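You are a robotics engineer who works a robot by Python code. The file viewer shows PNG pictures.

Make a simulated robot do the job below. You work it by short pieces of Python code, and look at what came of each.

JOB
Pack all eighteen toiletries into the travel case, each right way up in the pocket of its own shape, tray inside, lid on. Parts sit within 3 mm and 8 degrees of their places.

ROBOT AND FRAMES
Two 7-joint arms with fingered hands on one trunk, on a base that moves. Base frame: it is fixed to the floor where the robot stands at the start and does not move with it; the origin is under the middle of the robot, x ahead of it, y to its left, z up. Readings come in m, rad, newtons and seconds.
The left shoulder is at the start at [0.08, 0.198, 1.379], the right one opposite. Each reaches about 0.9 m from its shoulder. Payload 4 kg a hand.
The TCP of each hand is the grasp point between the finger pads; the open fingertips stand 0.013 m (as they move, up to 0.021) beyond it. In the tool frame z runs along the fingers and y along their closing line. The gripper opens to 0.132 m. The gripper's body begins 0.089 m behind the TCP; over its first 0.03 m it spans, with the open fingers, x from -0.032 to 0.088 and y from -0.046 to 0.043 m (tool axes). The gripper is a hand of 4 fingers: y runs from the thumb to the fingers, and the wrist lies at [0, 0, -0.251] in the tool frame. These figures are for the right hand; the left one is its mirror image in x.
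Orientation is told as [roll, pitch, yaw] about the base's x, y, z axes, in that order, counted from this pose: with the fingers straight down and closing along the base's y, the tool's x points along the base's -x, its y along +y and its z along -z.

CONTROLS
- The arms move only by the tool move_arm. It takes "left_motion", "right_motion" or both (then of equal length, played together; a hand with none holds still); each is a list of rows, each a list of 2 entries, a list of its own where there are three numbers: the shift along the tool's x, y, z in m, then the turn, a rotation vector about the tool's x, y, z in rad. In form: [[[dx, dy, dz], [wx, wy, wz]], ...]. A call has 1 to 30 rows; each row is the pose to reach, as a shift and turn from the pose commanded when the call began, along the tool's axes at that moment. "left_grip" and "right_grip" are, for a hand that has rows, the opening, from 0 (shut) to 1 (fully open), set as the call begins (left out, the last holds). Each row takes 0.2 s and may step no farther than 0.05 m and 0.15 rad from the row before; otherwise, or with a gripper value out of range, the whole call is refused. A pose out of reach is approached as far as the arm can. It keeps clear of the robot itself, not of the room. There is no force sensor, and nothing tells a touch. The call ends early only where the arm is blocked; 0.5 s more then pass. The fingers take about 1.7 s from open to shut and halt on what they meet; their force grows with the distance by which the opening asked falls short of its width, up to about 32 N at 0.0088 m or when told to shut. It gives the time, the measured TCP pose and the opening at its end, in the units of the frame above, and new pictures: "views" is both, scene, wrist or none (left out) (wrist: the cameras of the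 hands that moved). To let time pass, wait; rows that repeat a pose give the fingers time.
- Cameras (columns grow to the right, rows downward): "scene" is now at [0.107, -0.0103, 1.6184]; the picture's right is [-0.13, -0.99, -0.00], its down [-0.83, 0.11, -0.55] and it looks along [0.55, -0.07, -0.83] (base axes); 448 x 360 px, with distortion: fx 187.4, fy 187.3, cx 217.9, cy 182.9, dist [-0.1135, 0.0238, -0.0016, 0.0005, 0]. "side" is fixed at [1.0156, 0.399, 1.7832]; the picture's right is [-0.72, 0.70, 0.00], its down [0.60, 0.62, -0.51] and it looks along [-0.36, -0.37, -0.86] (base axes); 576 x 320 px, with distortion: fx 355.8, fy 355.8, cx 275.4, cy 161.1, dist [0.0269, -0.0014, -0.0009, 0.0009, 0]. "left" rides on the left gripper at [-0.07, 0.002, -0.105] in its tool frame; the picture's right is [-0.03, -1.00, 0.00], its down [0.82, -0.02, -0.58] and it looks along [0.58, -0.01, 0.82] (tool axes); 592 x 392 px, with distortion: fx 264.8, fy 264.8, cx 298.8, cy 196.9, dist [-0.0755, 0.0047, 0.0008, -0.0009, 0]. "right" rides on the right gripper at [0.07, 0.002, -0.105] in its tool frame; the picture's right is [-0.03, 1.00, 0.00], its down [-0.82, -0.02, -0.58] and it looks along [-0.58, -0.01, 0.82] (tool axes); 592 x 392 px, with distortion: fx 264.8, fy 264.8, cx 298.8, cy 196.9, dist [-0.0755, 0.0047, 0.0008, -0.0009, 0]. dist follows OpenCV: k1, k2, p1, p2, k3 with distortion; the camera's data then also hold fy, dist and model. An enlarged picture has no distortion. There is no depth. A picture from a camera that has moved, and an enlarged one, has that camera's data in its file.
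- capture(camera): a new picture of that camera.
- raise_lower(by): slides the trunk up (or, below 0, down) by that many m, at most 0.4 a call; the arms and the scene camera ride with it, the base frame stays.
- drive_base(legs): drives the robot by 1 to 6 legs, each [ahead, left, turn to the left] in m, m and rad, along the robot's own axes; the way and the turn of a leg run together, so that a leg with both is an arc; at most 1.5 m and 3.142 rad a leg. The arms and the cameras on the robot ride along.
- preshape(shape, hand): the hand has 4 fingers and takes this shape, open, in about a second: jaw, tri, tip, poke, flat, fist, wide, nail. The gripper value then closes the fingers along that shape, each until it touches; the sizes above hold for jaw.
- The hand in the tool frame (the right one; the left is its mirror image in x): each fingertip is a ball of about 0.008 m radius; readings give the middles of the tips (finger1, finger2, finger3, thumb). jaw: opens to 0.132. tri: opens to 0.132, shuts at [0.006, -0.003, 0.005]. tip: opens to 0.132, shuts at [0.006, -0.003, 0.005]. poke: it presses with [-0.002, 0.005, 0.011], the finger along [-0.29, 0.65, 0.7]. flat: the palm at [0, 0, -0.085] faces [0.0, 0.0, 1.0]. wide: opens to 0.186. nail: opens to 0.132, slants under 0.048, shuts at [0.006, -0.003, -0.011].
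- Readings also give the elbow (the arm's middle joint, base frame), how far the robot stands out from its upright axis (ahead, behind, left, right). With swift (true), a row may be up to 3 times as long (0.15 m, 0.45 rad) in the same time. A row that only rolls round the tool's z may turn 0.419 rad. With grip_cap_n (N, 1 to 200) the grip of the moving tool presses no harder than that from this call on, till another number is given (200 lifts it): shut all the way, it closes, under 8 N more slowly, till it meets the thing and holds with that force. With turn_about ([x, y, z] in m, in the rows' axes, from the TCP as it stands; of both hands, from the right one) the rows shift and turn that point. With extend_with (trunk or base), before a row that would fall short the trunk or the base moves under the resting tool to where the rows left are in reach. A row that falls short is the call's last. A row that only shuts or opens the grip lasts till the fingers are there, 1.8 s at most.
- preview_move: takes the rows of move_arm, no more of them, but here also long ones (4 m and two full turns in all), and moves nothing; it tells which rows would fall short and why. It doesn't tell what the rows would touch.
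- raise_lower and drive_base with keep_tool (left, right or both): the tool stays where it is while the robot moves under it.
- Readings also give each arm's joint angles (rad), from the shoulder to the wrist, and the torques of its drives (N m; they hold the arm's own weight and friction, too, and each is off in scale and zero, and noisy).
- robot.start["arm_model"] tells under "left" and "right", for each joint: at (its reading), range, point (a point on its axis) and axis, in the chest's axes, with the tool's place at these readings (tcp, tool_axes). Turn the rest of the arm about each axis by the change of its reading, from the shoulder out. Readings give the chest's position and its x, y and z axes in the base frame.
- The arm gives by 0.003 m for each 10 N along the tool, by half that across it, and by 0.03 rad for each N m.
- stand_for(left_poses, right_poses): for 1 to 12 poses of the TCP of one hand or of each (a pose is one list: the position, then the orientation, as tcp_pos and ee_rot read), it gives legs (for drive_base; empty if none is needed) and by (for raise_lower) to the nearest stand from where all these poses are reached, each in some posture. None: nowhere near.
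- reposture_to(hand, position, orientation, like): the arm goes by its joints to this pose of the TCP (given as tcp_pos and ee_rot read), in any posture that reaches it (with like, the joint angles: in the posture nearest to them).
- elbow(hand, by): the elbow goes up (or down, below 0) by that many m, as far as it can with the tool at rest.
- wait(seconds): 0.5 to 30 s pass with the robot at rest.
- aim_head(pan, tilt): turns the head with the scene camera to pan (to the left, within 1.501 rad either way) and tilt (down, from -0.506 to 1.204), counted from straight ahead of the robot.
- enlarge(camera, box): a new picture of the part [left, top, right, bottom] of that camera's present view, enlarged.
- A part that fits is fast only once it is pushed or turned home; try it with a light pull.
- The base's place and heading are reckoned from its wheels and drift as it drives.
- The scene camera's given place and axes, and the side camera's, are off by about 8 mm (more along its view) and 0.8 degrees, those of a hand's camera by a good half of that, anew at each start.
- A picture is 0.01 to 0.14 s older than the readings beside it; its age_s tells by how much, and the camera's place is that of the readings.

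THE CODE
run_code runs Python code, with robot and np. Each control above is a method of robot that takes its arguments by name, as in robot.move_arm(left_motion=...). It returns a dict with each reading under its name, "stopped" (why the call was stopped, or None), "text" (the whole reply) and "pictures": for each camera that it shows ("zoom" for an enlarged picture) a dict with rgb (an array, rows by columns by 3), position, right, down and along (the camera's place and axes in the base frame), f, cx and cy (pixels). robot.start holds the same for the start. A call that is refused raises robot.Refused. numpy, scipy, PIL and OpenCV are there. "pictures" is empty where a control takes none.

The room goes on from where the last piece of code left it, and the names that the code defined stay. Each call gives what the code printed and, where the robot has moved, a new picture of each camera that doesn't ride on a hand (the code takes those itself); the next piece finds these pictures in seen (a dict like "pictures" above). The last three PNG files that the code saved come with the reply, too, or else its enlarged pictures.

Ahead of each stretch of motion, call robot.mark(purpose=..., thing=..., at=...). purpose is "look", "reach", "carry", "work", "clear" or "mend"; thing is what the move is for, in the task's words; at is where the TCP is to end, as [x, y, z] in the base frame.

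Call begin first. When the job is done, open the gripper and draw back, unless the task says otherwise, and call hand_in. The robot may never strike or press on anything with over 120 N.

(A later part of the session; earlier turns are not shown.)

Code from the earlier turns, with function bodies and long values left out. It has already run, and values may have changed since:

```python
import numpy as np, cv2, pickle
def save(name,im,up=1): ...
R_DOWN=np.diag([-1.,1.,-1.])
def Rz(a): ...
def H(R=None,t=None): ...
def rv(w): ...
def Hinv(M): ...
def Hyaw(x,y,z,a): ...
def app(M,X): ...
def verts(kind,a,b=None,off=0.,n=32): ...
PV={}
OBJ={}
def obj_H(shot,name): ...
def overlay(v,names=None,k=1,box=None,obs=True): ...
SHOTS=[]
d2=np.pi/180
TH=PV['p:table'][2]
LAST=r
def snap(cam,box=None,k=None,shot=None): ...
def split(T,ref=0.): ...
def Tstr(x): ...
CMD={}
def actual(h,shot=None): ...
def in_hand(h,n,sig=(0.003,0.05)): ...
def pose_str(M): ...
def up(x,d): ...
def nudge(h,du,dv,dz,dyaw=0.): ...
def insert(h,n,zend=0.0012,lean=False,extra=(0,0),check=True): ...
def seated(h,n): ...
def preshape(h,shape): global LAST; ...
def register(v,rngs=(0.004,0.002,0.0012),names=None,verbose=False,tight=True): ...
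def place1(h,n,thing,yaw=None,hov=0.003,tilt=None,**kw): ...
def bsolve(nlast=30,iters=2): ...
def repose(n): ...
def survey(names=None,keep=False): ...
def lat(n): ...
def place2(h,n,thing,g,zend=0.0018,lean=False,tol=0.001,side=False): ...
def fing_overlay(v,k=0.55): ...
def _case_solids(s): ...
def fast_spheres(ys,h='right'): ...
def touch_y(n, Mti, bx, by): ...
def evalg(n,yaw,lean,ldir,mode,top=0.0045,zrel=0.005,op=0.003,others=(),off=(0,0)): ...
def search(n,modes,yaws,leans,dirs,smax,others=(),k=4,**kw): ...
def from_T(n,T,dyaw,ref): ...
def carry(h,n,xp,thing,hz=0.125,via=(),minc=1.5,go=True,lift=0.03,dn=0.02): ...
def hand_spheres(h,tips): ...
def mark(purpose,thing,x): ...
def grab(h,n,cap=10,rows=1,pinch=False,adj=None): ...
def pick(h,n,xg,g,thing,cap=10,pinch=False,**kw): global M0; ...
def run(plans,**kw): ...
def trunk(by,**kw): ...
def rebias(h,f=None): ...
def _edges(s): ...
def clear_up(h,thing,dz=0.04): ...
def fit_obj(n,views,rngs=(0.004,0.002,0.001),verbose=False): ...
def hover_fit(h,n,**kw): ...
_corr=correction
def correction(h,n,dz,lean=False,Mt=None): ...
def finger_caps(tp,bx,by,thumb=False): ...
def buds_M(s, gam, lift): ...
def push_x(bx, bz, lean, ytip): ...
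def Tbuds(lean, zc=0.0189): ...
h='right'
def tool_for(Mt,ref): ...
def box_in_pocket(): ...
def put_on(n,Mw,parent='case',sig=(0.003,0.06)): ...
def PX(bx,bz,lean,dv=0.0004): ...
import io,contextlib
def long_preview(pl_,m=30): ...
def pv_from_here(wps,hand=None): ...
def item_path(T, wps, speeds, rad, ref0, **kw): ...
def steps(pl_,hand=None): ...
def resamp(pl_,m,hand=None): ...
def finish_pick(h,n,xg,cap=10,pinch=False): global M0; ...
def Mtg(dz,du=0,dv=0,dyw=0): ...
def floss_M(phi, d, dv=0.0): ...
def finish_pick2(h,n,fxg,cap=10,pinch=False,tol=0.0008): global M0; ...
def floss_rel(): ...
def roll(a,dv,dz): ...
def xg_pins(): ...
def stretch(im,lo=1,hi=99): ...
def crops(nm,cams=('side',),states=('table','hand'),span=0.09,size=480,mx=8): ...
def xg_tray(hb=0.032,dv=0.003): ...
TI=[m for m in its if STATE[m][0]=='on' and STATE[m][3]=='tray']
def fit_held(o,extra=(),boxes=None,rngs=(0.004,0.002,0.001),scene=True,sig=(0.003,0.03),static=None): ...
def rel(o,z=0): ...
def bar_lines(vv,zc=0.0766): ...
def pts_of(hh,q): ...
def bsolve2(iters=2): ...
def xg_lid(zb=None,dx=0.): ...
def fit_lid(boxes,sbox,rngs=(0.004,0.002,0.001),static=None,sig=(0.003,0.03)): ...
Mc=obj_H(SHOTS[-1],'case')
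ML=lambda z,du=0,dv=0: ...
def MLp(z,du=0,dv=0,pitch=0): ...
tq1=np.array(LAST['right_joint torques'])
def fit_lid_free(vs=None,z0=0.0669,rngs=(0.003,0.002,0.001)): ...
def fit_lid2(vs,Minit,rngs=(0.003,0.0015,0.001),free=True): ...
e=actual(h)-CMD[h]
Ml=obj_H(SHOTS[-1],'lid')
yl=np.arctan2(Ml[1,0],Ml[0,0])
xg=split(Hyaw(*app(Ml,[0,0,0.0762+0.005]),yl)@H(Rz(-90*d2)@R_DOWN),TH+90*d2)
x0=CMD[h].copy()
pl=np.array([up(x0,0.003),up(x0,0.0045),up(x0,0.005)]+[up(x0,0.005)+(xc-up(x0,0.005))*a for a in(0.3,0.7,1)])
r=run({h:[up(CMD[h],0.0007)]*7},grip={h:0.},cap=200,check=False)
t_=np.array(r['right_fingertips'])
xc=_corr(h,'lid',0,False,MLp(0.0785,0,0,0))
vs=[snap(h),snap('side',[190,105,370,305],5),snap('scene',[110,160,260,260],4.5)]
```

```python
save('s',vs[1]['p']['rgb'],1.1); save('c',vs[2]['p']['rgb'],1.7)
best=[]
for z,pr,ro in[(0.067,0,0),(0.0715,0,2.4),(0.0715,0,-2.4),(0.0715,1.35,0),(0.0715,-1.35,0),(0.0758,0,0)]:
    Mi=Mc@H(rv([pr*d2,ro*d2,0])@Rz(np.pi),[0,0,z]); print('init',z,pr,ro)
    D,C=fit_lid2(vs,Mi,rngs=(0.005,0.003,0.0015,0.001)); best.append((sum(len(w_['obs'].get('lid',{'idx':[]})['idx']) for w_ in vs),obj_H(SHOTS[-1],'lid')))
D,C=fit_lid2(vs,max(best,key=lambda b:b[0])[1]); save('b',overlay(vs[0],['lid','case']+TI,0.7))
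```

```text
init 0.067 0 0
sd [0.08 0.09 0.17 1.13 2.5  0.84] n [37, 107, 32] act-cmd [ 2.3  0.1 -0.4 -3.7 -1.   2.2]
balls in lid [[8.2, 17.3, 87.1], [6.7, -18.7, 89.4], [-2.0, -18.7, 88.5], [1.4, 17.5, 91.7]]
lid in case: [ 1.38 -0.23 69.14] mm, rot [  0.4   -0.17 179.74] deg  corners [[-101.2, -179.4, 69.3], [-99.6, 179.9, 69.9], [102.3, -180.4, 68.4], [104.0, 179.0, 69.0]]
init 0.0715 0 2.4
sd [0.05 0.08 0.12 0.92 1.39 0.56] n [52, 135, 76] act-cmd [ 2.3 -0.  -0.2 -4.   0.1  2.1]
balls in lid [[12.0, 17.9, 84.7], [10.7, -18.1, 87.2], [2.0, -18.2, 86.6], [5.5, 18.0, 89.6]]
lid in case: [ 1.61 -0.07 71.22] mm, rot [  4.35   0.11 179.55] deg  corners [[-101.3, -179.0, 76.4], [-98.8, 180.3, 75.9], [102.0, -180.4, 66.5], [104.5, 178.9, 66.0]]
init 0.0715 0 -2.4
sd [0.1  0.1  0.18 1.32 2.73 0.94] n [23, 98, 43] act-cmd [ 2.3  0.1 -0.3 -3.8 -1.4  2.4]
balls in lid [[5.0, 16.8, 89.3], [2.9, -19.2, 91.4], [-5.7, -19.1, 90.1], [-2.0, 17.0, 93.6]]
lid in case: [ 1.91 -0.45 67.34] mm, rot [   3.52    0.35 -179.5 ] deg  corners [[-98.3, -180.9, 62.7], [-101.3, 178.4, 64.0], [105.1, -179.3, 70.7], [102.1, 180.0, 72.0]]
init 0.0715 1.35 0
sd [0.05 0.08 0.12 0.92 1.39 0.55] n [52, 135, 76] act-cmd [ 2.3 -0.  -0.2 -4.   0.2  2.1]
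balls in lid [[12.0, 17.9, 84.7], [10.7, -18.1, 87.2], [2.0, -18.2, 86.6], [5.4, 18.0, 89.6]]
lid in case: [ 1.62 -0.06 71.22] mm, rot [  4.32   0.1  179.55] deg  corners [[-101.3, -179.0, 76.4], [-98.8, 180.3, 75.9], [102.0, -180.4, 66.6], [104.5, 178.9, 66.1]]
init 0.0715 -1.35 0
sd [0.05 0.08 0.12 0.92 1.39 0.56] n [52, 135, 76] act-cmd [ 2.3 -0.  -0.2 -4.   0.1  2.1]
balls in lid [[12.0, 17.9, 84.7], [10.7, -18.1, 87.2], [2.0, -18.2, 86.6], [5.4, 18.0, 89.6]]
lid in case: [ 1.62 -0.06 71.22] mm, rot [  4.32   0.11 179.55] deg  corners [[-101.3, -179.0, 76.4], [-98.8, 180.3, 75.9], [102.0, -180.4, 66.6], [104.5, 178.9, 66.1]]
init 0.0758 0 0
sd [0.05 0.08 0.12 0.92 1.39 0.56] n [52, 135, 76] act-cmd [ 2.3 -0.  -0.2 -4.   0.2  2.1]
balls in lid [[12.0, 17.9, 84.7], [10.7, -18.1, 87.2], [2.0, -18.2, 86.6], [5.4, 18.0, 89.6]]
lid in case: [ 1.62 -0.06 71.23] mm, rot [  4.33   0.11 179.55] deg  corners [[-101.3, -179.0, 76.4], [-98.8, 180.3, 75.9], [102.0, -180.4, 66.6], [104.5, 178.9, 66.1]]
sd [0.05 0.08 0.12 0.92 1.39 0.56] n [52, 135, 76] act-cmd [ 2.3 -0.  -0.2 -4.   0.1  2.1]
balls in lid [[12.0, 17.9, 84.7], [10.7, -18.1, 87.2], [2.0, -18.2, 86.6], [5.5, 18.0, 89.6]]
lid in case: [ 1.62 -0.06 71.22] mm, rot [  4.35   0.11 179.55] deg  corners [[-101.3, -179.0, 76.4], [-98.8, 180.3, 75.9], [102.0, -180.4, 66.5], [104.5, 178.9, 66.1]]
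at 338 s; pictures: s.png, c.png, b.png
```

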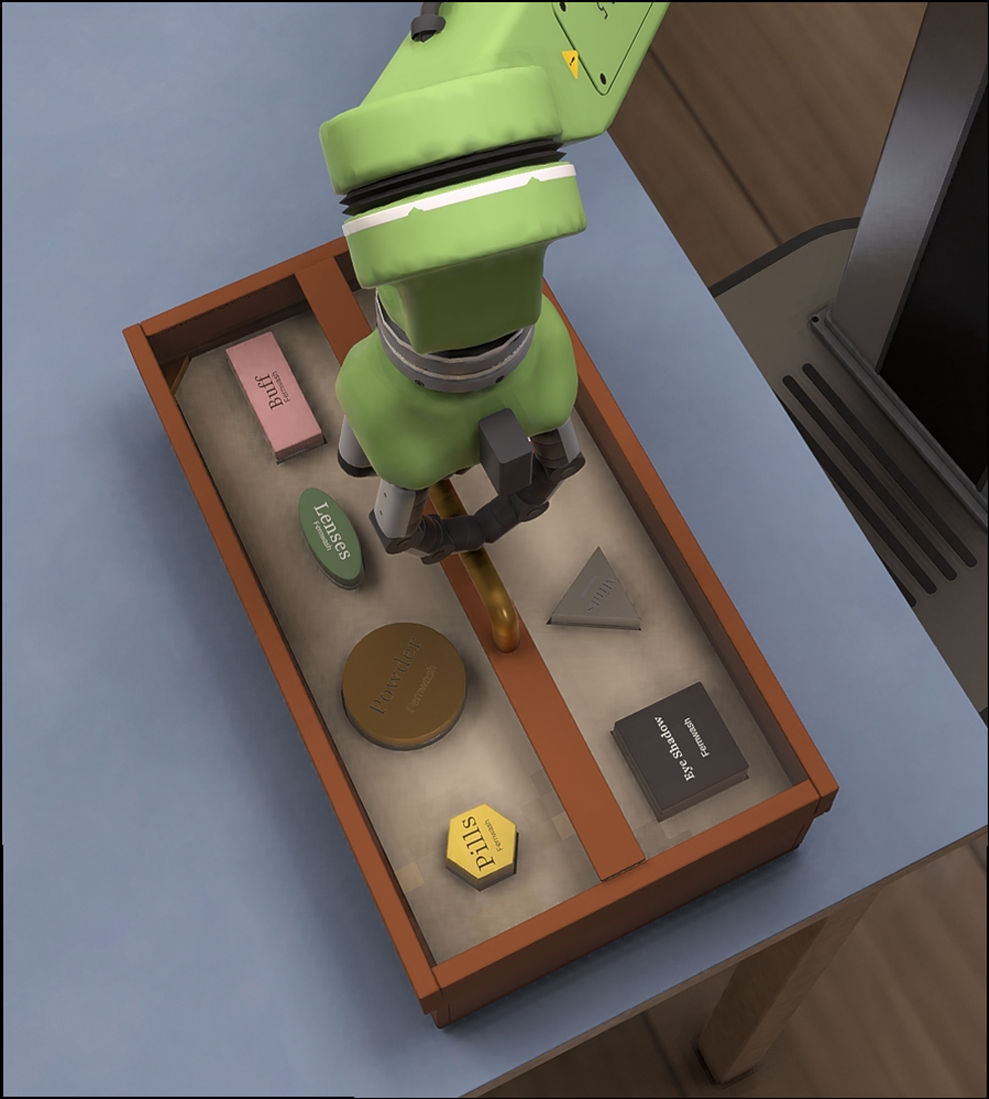

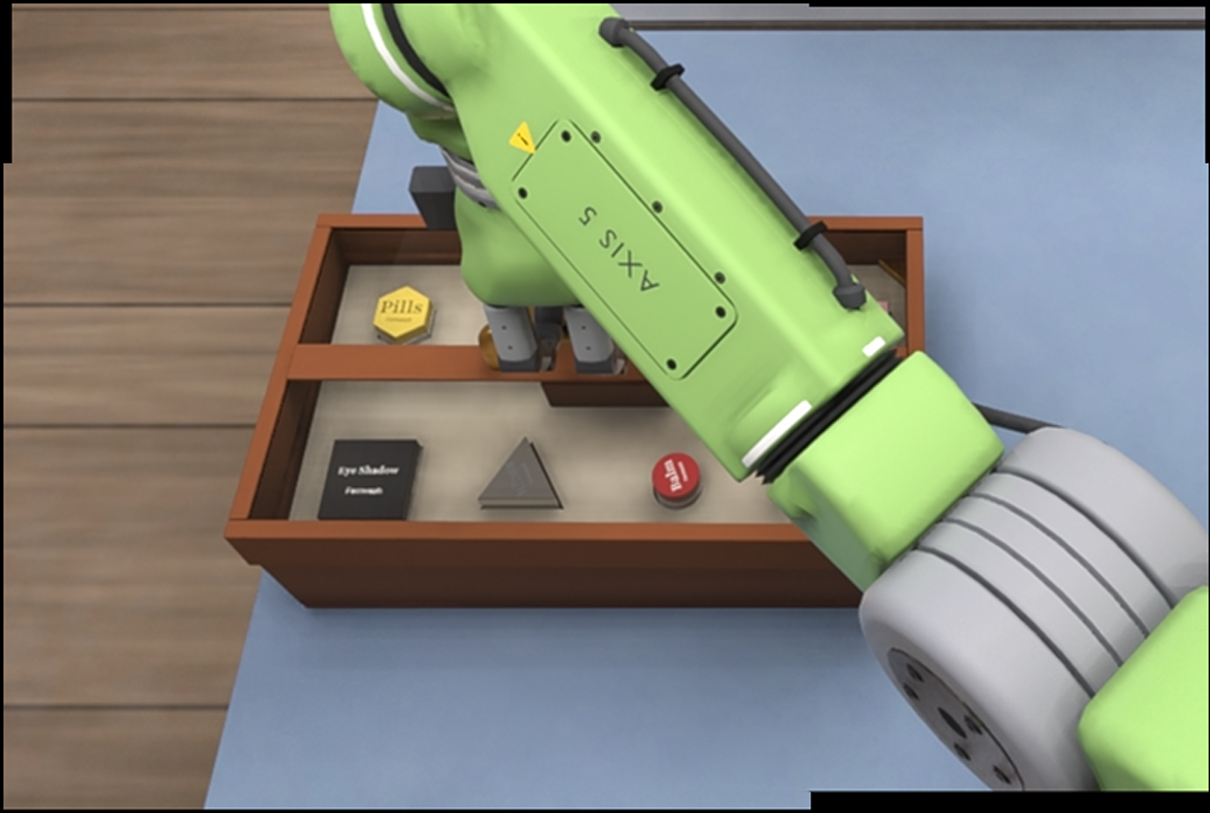

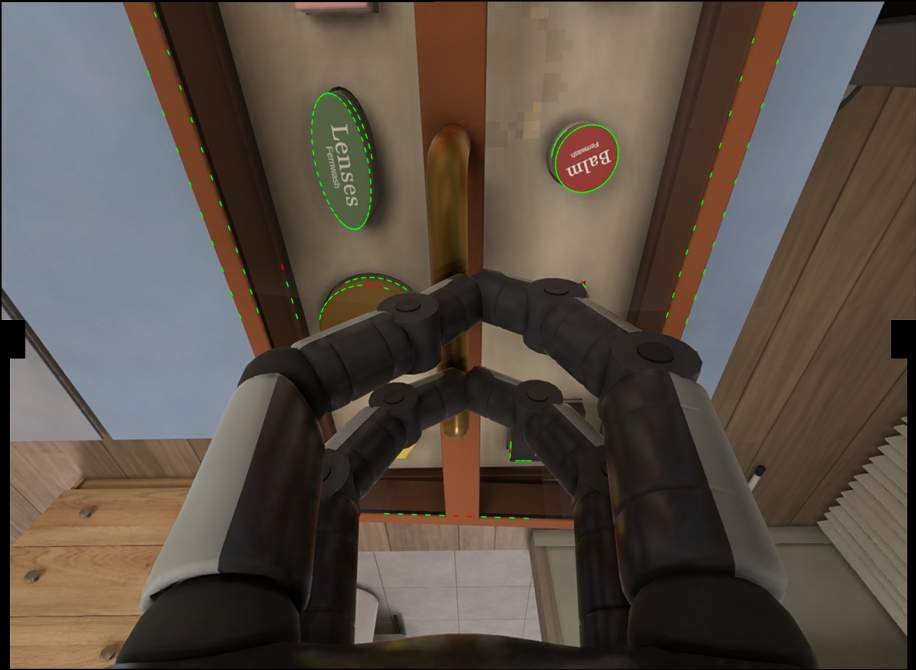

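```python
e=actual(h)-CMD[h]; Mc=obj_H(SHOTS[-1],'case'); Mci=Hinv(Mc)
bar=app(Mci@obj_H(SHOTS[-1],'lid'),[0,0,0.0736]); tcp=app(Mci,actual(h)[:3]); print('bar',(bar*1000).round(1),'tcp',(tcp*1000).round(1))
def at_case(x,y,z):
    o=CMD[h].copy(); o[:3]=app(Mc,[x,y,z])-e[:3]; return o
zt=bar[2]+0.0005+0.005; xs_=bar[0]+0.014+0.0033-0.022; xe=bar[0]+0.014-0.0036-0.022
pl=np.array([at_case(tcp[0],0,tcp[2]+0.001),at_case(xs_,0,tcp[2]+0.001),at_case(xs_,0,tcp[2]-0.004),at_case(xs_,0,zt+0.002),at_case(xs_-0.001,0,zt),at_case(xs_-0.0035,0,zt),at_case(xe+0.0015,0,zt),at_case(xe,0,zt)])
for x in pl: print(Tstr(x))
mark('mend','lid',pl[-1]); run({h:pl},grip={h:(0.022-0.008)/0.066})
vs=[snap(h),snap('side',[190,105,370,305],5),snap('scene',[110,160,260,260],4.5)]
D,C=fit_lid2(vs,ML(0.067),rngs=(0.004,0.002,0.001))
save('s',overlay(vs[1],['lid','case'],1)); save('b',overlay(vs[0],['lid','case']+TI,0.7))
```

```text
bar [  5.2   0.  144.7] tcp [  0.3   0.  160.2]
[ 0.2119  0.2727  0.1614 90.36    0.02    0.1   ]
[ 0.2121  0.2727  0.1614 90.36    0.02    0.1   ]
[ 0.2121  0.2727  0.1564 90.36    0.02    0.1   ]
[ 0.2121  0.2727  0.1525 90.36    0.02    0.1   ]
[ 0.2111  0.2727  0.1505 90.36    0.02    0.1   ]
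[ 0.2086  0.2727  0.1505 90.36    0.02    0.1   ]
[ 0.2067  0.2727  0.1505 90.36    0.02    0.1   ]
[ 0.2052  0.2727  0.1505 90.36    0.02    0.1   ]
right n=8 t=339.8 at [ 0.2052  0.2727  0.1505 90.36    0.02    0.1   ] read-cmd [  7.1  -0.3  10.3  -1.4 -13.7 -26.9] w 0.0289 chest 1.3956
sd [0.1  0.1  0.17 1.26 2.19 0.82] n [29, 92, 59] act-cmd [  7.4   0.   10.6   1.2 -12.7 -28.7]
balls in lid [[21.7, 15.7, 91.5], [22.6, -20.5, 90.6], [-19.1, -20.6, 90.6], [-24.9, 16.4, 90.1]]
lid in case: [ 2.68  0.2  65.39] mm, rot [ -3.28  -0.8  179.93] deg  corners [[-99.1, -179.4, 60.1], [-99.0, 180.0, 63.3], [104.3, -179.6, 67.5], [104.5, 179.8, 70.7]]
at 340 s; pictures: scene, side, s.png, b.png
```

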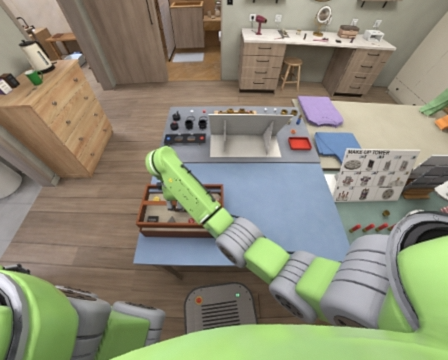

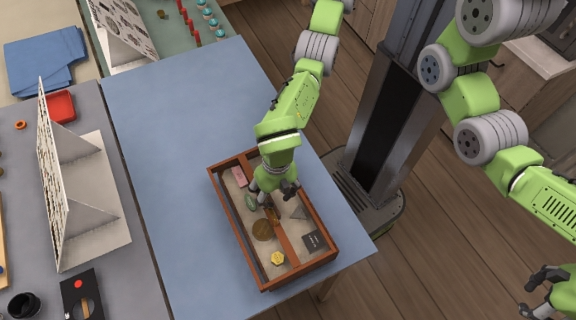

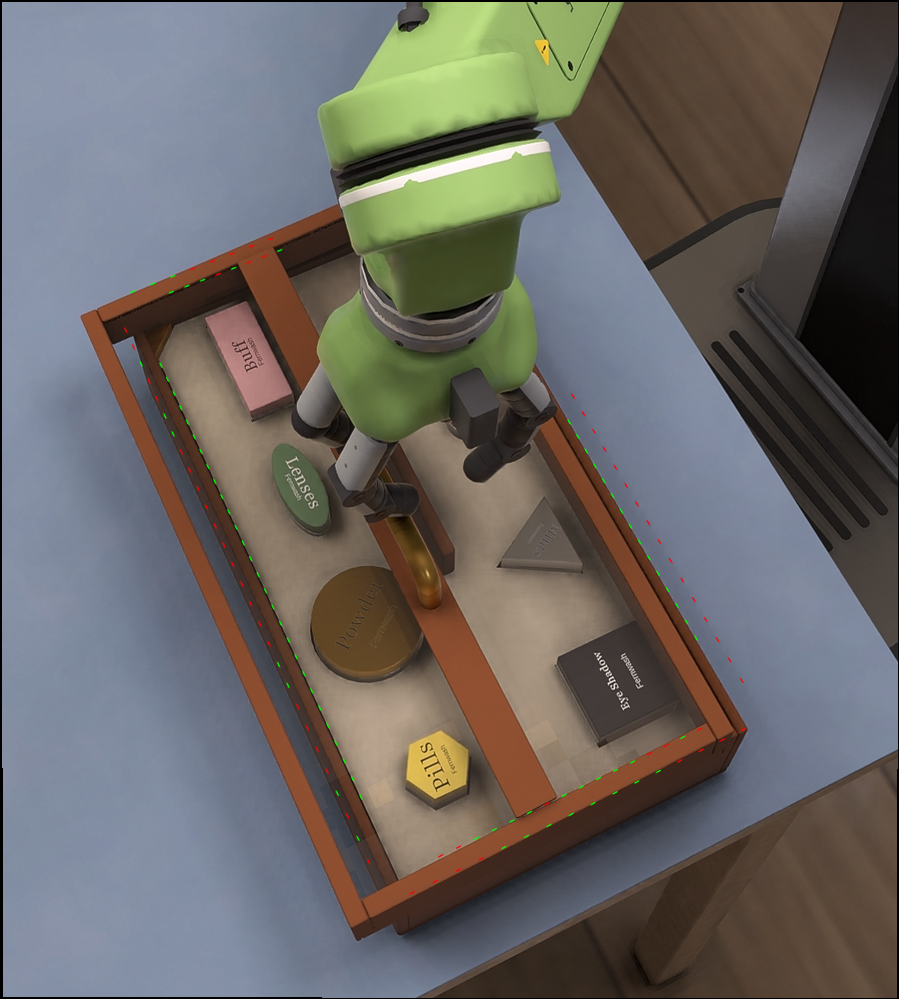

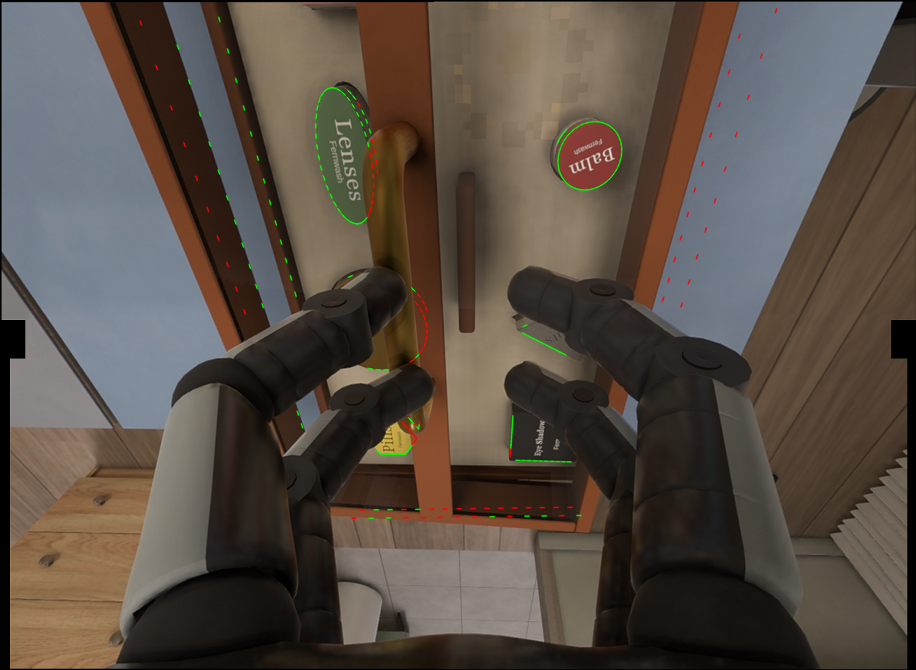

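```python
best=[]
for du in(0.014,0.018,0.022):
  for z,ro in[(0.0715,2.6),(0.070,3.0)]:
    Mi=Mc@H(rv([0,ro*d2,0])@Rz(np.pi),[du,0,z])
    with contextlib.redirect_stdout(io.StringIO()): D,C=fit_lid2(vs,Mi,rngs=(0.005,0.003,0.0015,0.001))
    best.append((sum(len(w_['obs'].get('lid',{'idx':[]})['idx']) for w_ in vs),obj_H(SHOTS[-1],'lid'))); print(du,z,best[-1][0],pose_str(D))
D,C=fit_lid2(vs,max(best,key=lambda b:b[0])[1])
print(np.array(LAST['right_joint torques'])-tq1)
save('s',overlay(vs[1],['lid','case']+TI,1.1)); save('c',overlay(vs[2],['lid','case']+TI,1.7)); save('b',overlay(vs[0],['lid','case']+TI,0.7))
for m in TI:
    Mm=Hinv(Mc)@obj_H(SHOTS[-1],m); V=app(Mm,np.c_[verts(OBJ[m].kind,*PV['s:'+m][:2]),np.full(len(verts(OBJ[m].kind,*PV['s:'+m][:2])),PV['s:'+m][2])]); print(m,'x',(V[:,0].min()*1000).round(1),(V[:,0].max()*1000).round(1),'top',(V[:,2].mean()*1000).round(1))
```

```text
0.014 0.0715 150 [12.81  0.77 70.56] mm, rot [  3.6   -0.1  179.91] deg
0.014 0.07 139 [12.82  0.75 70.7 ] mm, rot [  4.03  -0.05 179.89] deg
0.018 0.0715 280 [19.    0.73 70.82] mm, rot [  4.68   0.05 179.87] deg
0.018 0.07 280 [19.    0.73 70.82] mm, rot [  4.68   0.05 179.87] deg
0.022 0.0715 280 [19.    0.73 70.82] mm, rot [  4.68   0.05 179.87] deg
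0.022 0.07 280 [19.    0.73 70.82] mm, rot [  4.68   0.05 179.87] deg
sd [0.05 0.07 0.11 0.83 1.4  0.54] n [57, 136, 87] act-cmd [  7.4  -0.   10.5   1.5 -11.8 -28.8]
balls in lid [[45.7, 17.2, 82.7], [46.5, -19.0, 82.1], [4.9, -19.1, 85.8], [-0.9, 17.8, 85.4]]
lid in case: [19.    0.73 70.82] mm, rot [  4.68   0.05 179.87] deg  corners [[-82.9, -178.8, 76.2], [-82.4, 180.5, 76.0], [120.4, -179.1, 65.6], [120.9, 180.3, 65.4]]
[ -2.24 -14.64 -10.74  -7.77   1.89   2.02   0.11]
lenses x 39.8 62.5 top 81.7
balm x -64.2 -38.4 top 85.5
pills x 33.4 68.7 top 83.3
pins x -60.3 -43.3 top 83.5
buff x 32.5 58.2 top 81.3
powder x 21.5 79.4 top 81.5
shadow x -74.3 -28.2 top 81.1
mints x -63.8 -26.3 top 81.5
at 340 s; pictures: s.png, c.png, b.png
```

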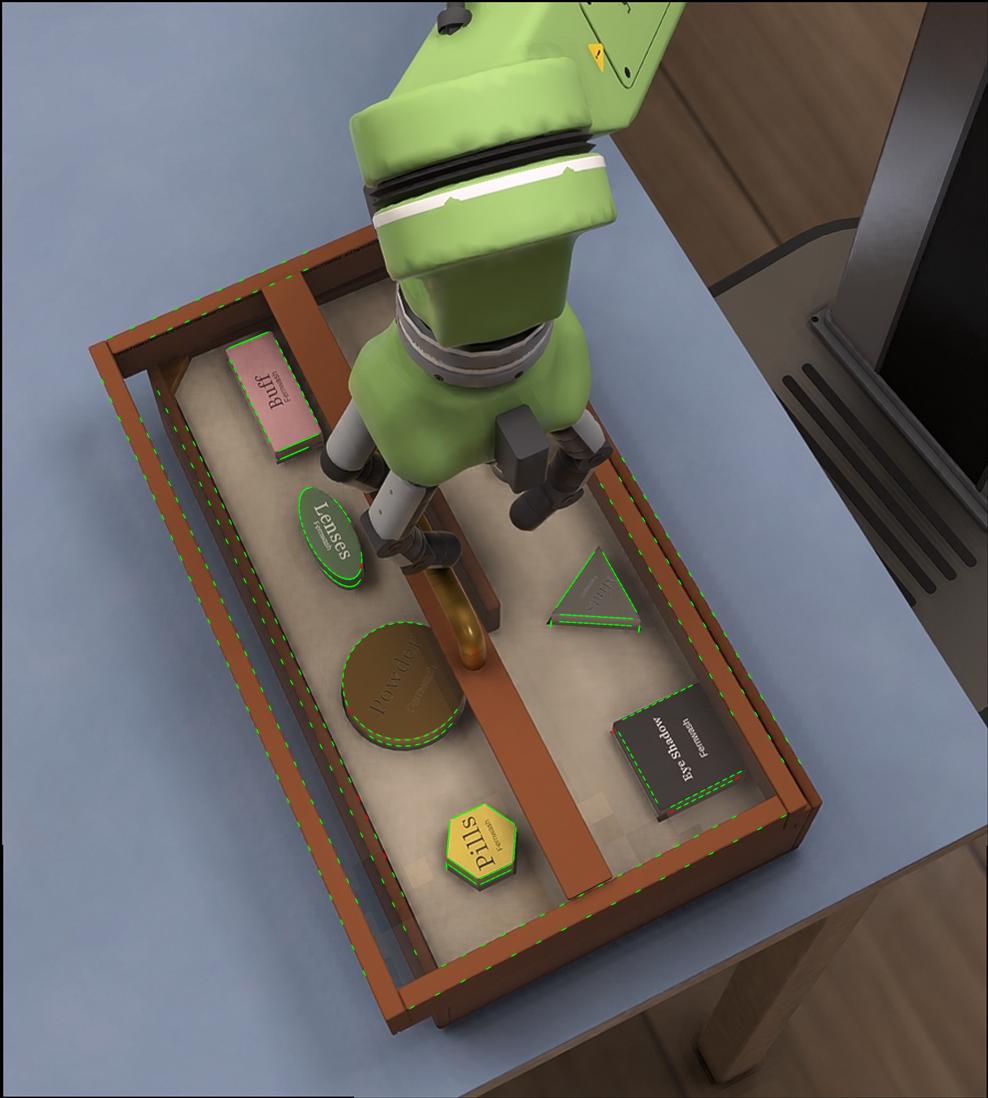

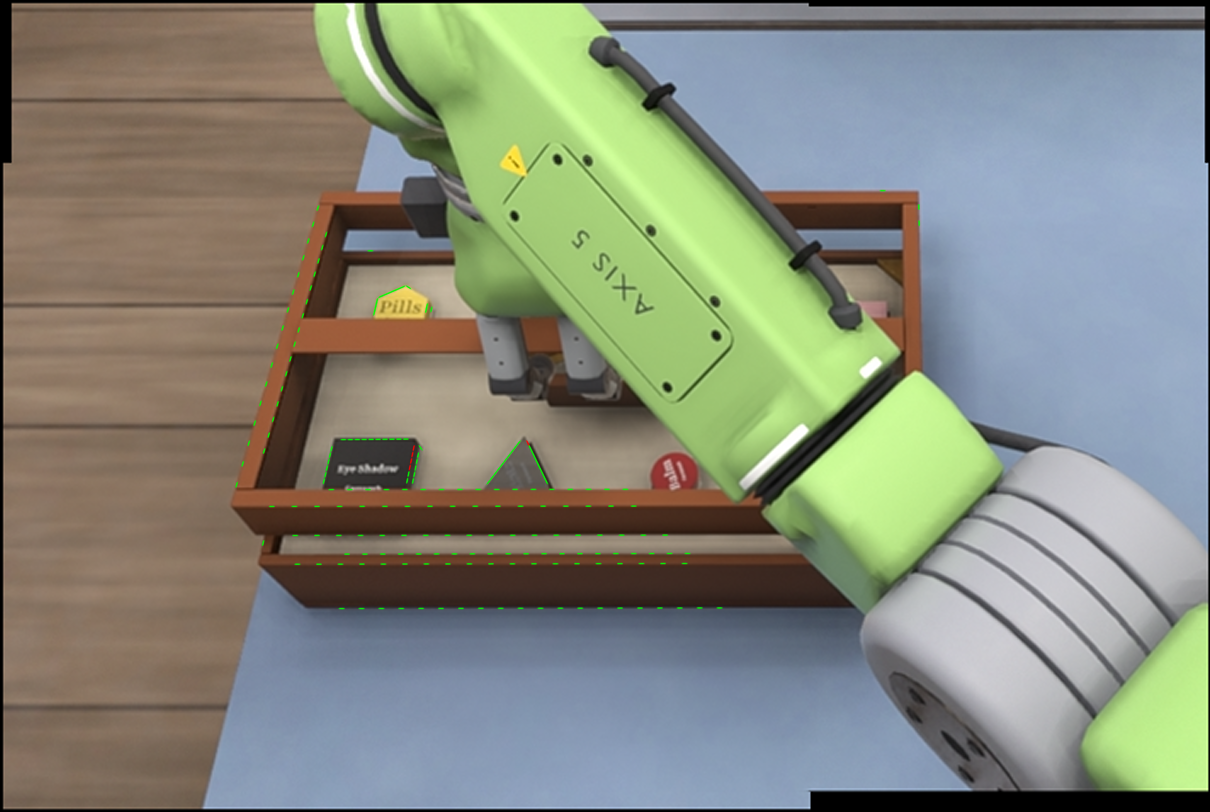

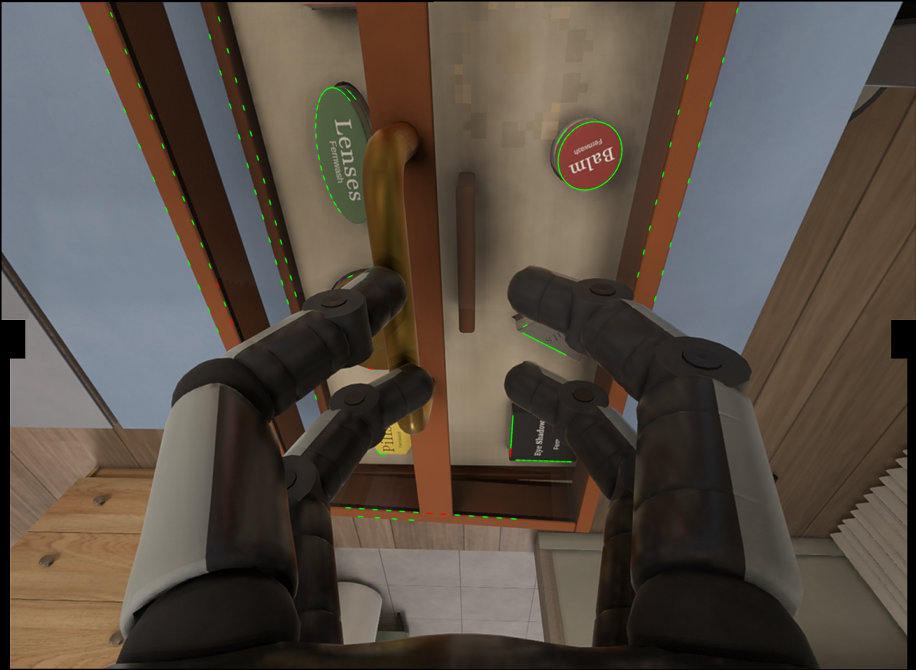

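```python
e=np.array([0.0022,0.0,-0.0003,0,0,0]); tcp=app(Mci,CMD[h][:3]+e[:3]); print((tcp*1000).round(1))
pl=np.array([at_case(tcp[0]+0.002,0,0.157),at_case(tcp[0]+0.004,0,0.164),at_case(0.002,0,0.168),at_case(0.012,0,0.168),at_case(0.0185,0,0.167)])
mark('mend','lid',pl[-1]); run({h:pl}); print((np.array(LAST['right_fingertips'])*1000).round(1).tolist())
vs=[snap(h),snap('side',[190,105,370,305],5),snap('scene',[110,160,260,260],4.5)]
def multi_fit(inits):
    best=[]
    for du,z,ro in inits:
        Mi=Mc@H(rv([0,ro*d2,0])@Rz(np.pi),[du,0,z])
        with contextlib.redirect_stdout(io.StringIO()): D,C=fit_lid2(vs,Mi,rngs=(0.004,0.003,0.0015,0.001))
        best.append((sum(len(w_['obs'].get('lid',{'idx':[]})['idx']) for w_ in vs),obj_H(SHOTS[-1],'lid'))); print(du,z,best[-1][0],pose_str(D))
    return fit_lid2(vs,max(best,key=lambda b:b[0])[1])
D,C=multi_fit([(0.019,0.071,3),(0.015,0.071,3),(0.011,0.071,3)])
save('b',overlay(vs[0],['lid','case']+TI,0.7))
```

```text
[ -6.5  -0.  150.2]
right n=5 t=341.2 at [ 0.2302  0.2727  0.1673 90.36    0.02    0.1   ] read-cmd [ 0.6 -1.1  0.7 -4.5  0.3  6.5] w 0.0293 chest 1.3957
[[18.0, 22.4, 4.4], [-18.4, 21.6, 5.1], [-18.1, -21.8, 4.9], [17.1, -21.7, 5.2]]
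0.019 0.071 197 [21.92  0.02 70.51] mm, rot [  4.67  -0.08 179.48] deg
0.015 0.071 305 [12.53  0.1  71.03] mm, rot [  4.55  -0.06 179.5 ] deg
0.011 0.071 305 [12.53  0.1  71.03] mm, rot [  4.55  -0.06 179.5 ] deg
sd [0.05 0.07 0.1  0.81 1.22 0.53] n [72, 135, 98] act-cmd [ 2.  -0.2  0.4 -4.   0.6  4.7]
balls in lid [[21.1, 18.4, 91.5], [20.6, -18.0, 90.7], [-22.8, -18.0, 92.9], [-23.0, 17.2, 92.6]]
lid in case: [12.53  0.1  71.03] mm, rot [  4.55  -0.06 179.5 ] deg  corners [[-90.5, -178.8, 76.1], [-87.7, 180.6, 76.3], [112.8, -180.4, 65.8], [115.6, 179.0, 66.0]]
at 341 s; pictures: scene, side, b.png
```

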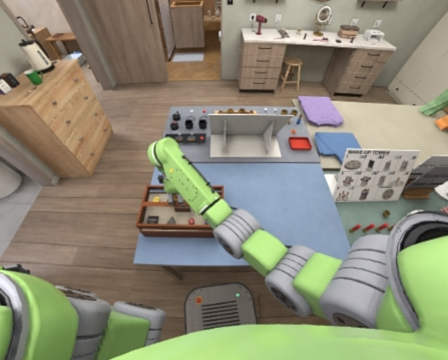

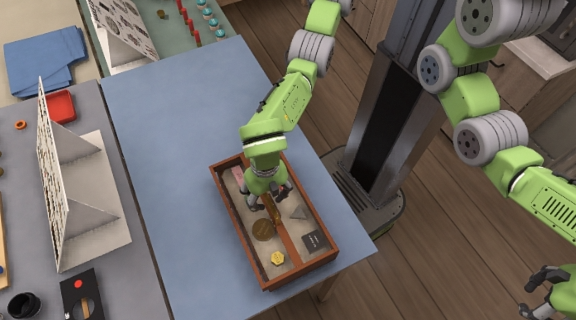

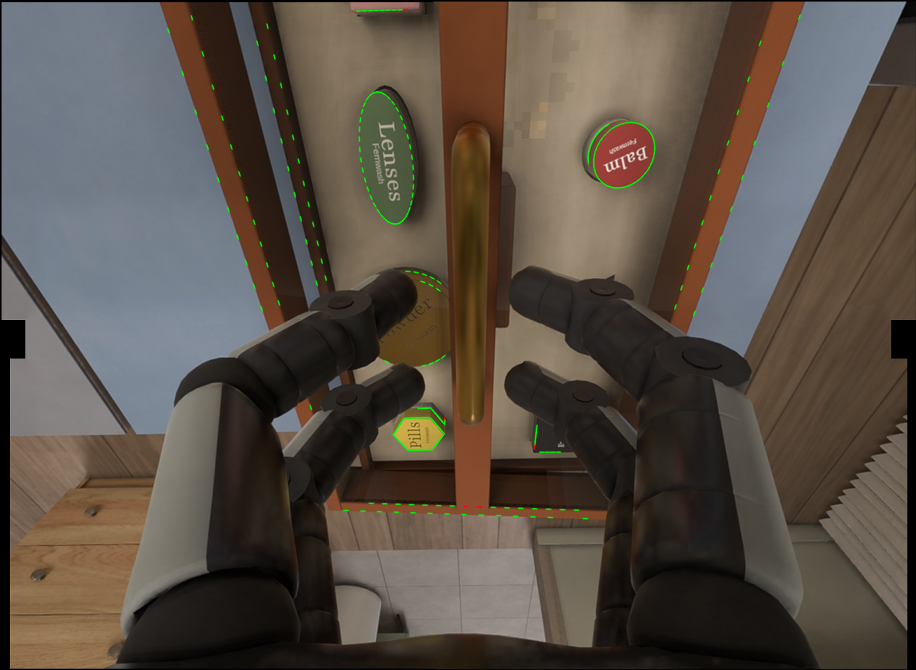

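```python
e=actual(h)-CMD[h]
bar=app(Mci@obj_H(SHOTS[-1],'lid'),[0,0,0.0736]); print((bar*1000).round(1))
zt=bar[2]+0.0052
pl=np.array([at_case(0.0175,0.003,0.161),at_case(0.0155,0.007,0.153),at_case(0.012,0.008,zt),at_case(0.008,0.008,zt),at_case(0.004,0.008,zt),at_case(0.0,0.008,zt),at_case(-0.0035,0.008,zt),at_case(-0.006,0.008,zt)])
mark('mend','lid',pl[-1]); run({h:pl}); print((np.array(LAST['right_fingertips'])*1000).round(1).tolist())
vs=[snap(h),snap('side',[190,105,370,305],5),snap('scene',[110,160,260,260],4.5)]
D,C=multi_fit([(0.0,0.067,0),(0.001,0.0712,2.8),(0.005,0.071,2.9)])
save('s',overlay(vs[1],['lid','case'],1)); save('b',overlay(vs[0],['lid','case']+TI,0.7)); save('c',overlay(vs[2],['lid','case'],1.5))
```

```text
[ 16.3   0.  144.5]
right n=8 t=343.2 at [ 0.2059  0.2809  0.1494 90.36    0.02    0.1   ] read-cmd [ 1.  -0.1  0.2 -3.5 -1.6  3.9] w 0.0286 chest 1.3957
[[18.0, 22.4, 4.4], [-18.4, 21.6, 5.1], [-18.1, -21.8, 4.9], [17.1, -21.7, 5.2]]
0.0 0.067 261 [ 0.23 -0.02 71.27] mm, rot [  -4.11   -0.01 -179.62] deg
0.001 0.0712 261 [ 0.23 -0.02 71.28] mm, rot [  -4.13   -0.01 -179.62] deg
0.005 0.071 169 [ 9.52  0.07 70.93] mm, rot [  -4.18    0.06 -179.65] deg
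sd [0.05 0.08 0.12 1.07 1.39 0.58] n [40, 132, 89] act-cmd [ 2.3  0.2 -0.1 -2.  -0.8  1.6]
balls in lid [[31.8, 9.4, 72.2], [30.9, -27.0, 71.5], [-12.5, -26.5, 73.6], [-12.3, 8.7, 73.3]]
lid in case: [ 0.23 -0.02 71.28] mm, rot [  -4.13   -0.01 -179.62] deg  corners [[-100.4, -180.3, 76.0], [-102.5, 179.1, 76.0], [102.9, -179.1, 66.6], [100.8, 180.2, 66.6]]
at 343 s; pictures: scene, side, s.png, b.png, c.png
```

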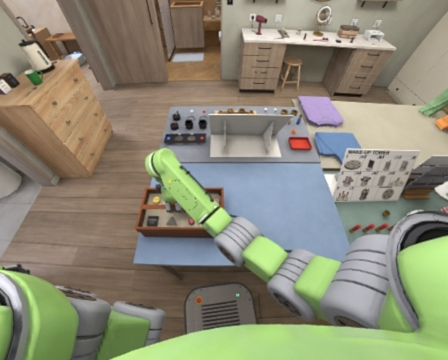

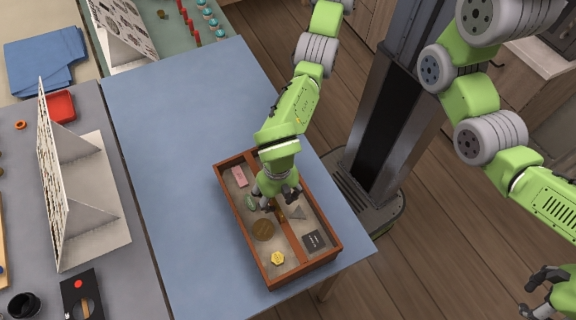

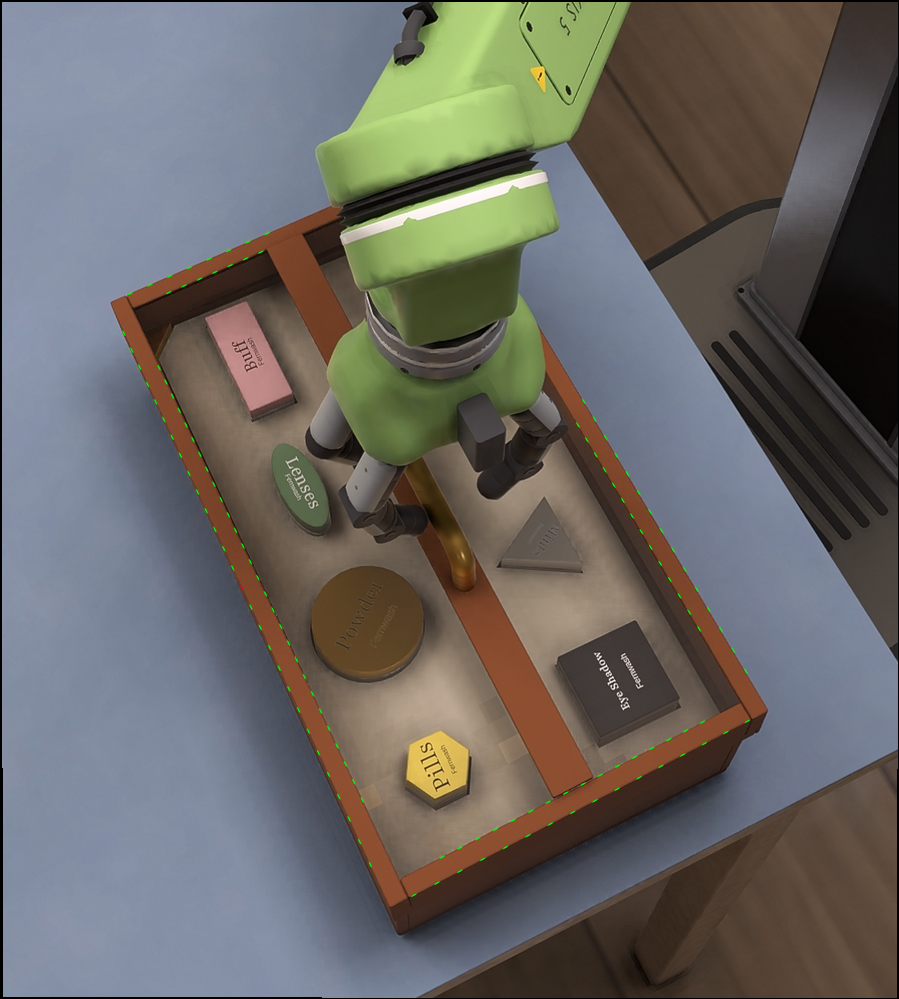

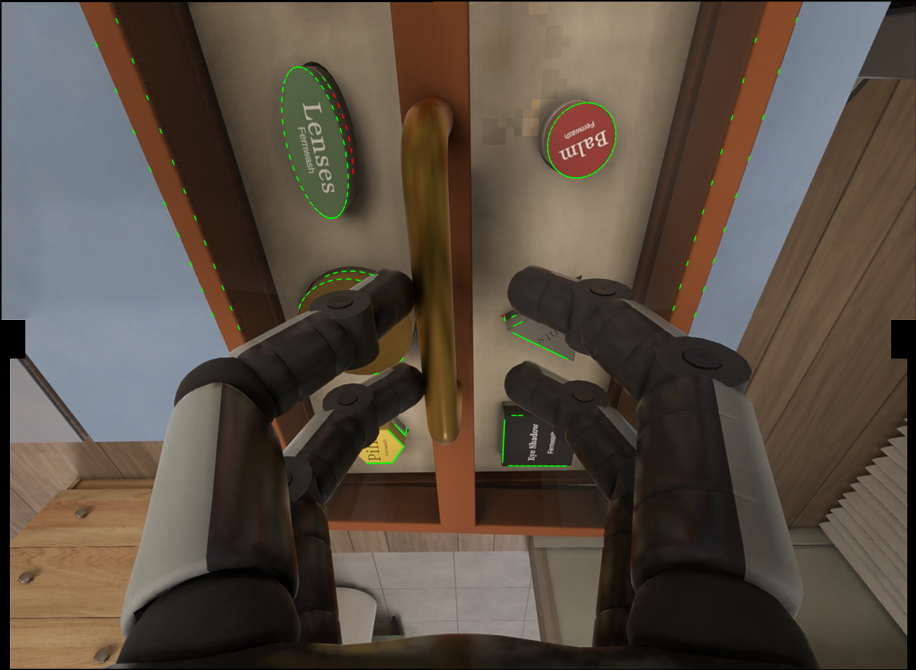

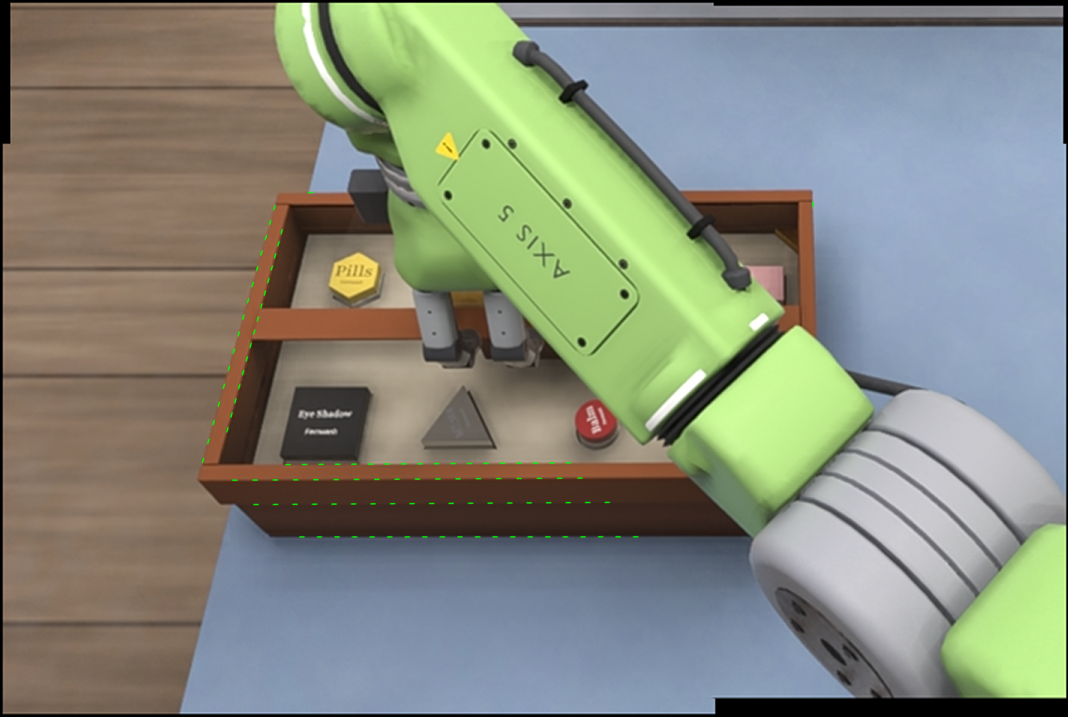

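```python
run({h:np.array([nudge(h,-1.2,0,0),nudge(h,-2.2,0,0)])})
vs=[snap(h),snap('side',[190,105,370,305],5),snap('scene',[110,160,260,260],4.5)]
D,C=multi_fit([(0.0,0.067,0),(0.0,0.0712,2.7)])
save('s',overlay(vs[1],['lid','case'],1)); save('b',overlay(vs[0],['lid','case']+TI,0.7))
```

```text
right n=2 t=344.2 at [ 0.2037  0.2809  0.1494 90.36    0.02    0.1   ] read-cmd [ 2.1 -1.1 -0.  -3.5 -1.   5.8] w 0.0277 chest 1.3957
0.0 0.067 255 [-0.07 -0.08 66.78] mm, rot [ -0.22   0.02 179.99] deg
0.0 0.0712 164 [ 0.23  0.34 69.86] mm, rot [  5.76   0.06 179.77] deg
sd [0.05 0.07 0.11 0.84 1.26 0.56] n [54, 132, 69] act-cmd [ 2.7  0.3 -0.  -2.2 -0.4  3.2]
balls in lid [[29.8, 9.3, 78.4], [29.1, -27.1, 77.6], [-14.3, -26.9, 77.5], [-14.3, 8.3, 77.2]]
lid in case: [-0.07 -0.08 66.78] mm, rot [ -0.22   0.02 179.99] deg  corners [[-101.9, -179.8, 66.6], [-101.8, 179.6, 66.5], [101.7, -179.8, 67.1], [101.7, 179.6, 67.0]]
at 344 s; pictures: scene, side, s.png, b.png
```

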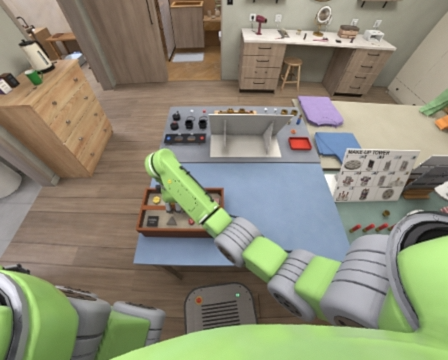

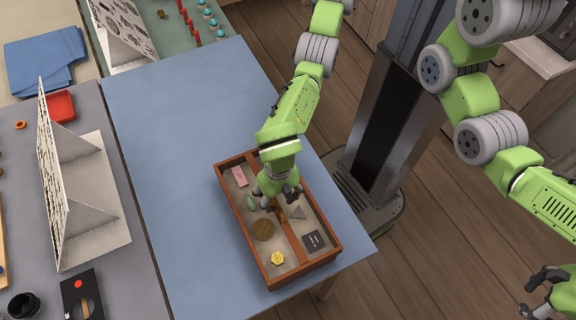

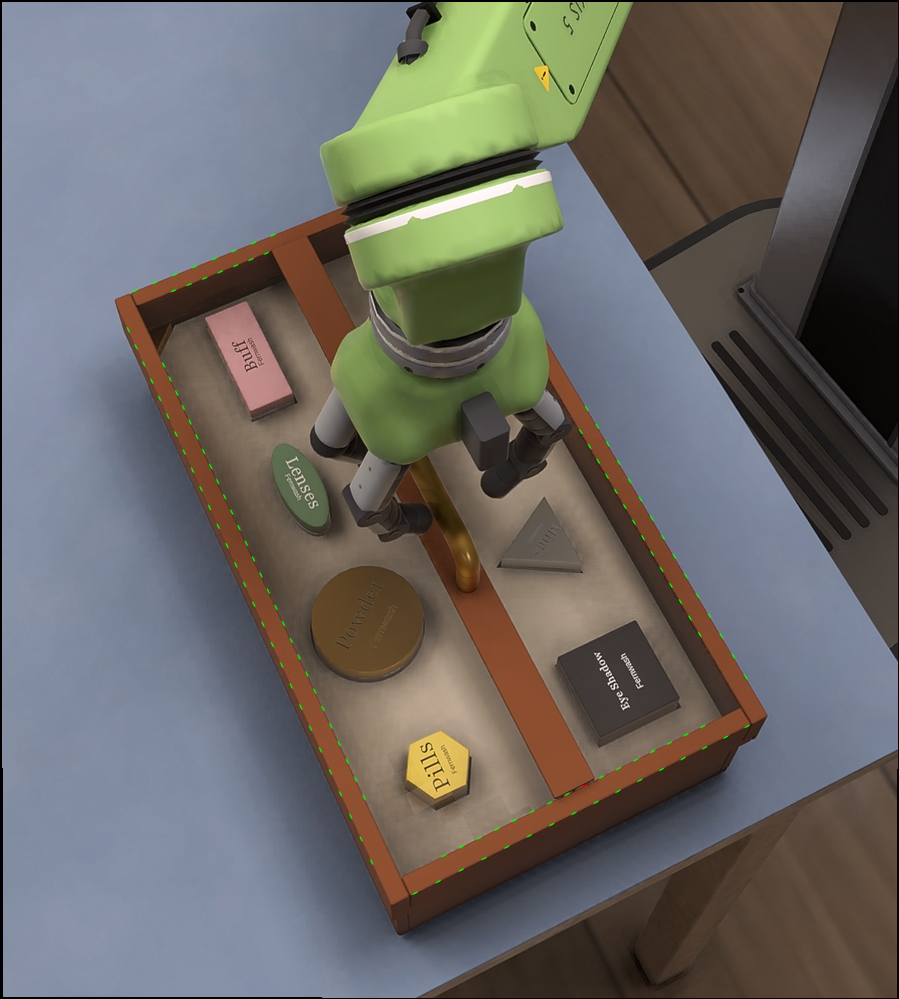

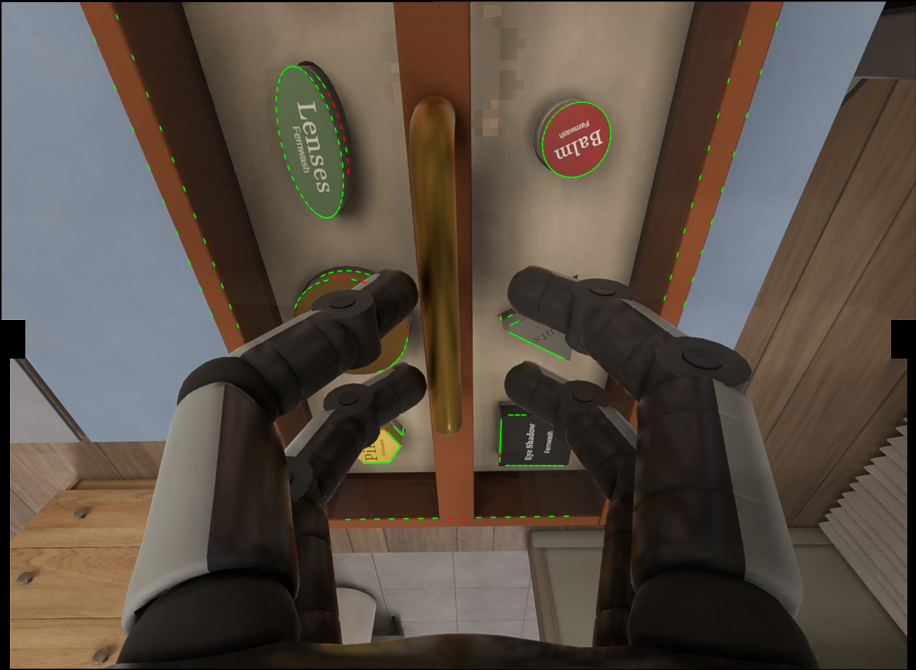

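```python
e=actual(h)-CMD[h]; e[:2]=np.array([0.002,0.0])
mark('work','lid',at_case(0,0,0.156))
run({h:np.array([at_case(-0.004,0.005,0.157),at_case(0,0,0.167)])})
r=run({h:np.array([at_case(0,0,0.167)]*3+[at_case(0,0,z) for z in(0.163,0.158,0.153,0.149,0.1468)])},grip={h:0.},cap=10); print((np.array(r['right_fingertips'])*1000).round(1).tolist())
print(np.array(LAST['right_joint torques'])-tq1)
vs=[snap(h),snap('side',[190,105,370,305],5),snap('scene',[110,160,260,260],4.5)]
D,C=fit_lid2(vs,ML(0.0668))
save('s',overlay(vs[1],['lid','case'],1)); save('b',overlay(vs[0],['lid','case']+TI,0.7))
```

```text
right n=2 t=344.9 at [ 0.2119  0.2728  0.167  90.36    0.02    0.1   ] read-cmd [ 1.2 -1.7 -0.1 -3.4  0.9  5.2] w 0.0278 chest 1.3957
right n=8 t=347.9 at [ 0.2119  0.2728  0.1468 90.36    0.02    0.1   ] read-cmd [ 1.4  0.3 10.8 -3.5 11.4 -7.7] w 0.0000 chest 1.3957
[[18.8, 7.1, 5.6], [-17.6, 6.9, 4.6], [-17.7, -6.3, 5.6], [18.4, -3.3, 4.6]]
[  0.07 -11.55  -9.11  -6.5    0.02  -0.4   -0.03]
sd [0.05 0.08 0.12 0.9  1.31 0.57] n [64, 135, 74] act-cmd [ 2.8  1.1 10.4 -3.8 11.2 -8.4]
balls in lid [[6.6, 17.4, 84.6], [6.4, -19.0, 86.1], [-6.8, -19.1, 85.1], [-3.8, 17.0, 85.7]]
lid in case: [ 0.   -0.1  66.72] mm, rot [   0.14   -0.02 -179.97] deg  corners [[-101.7, -179.8, 66.6], [-101.9, 179.5, 66.5], [101.9, -179.7, 66.9], [101.7, 179.6, 66.8]]
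at 348 s; pictures: scene, side, s.png, b.png
```

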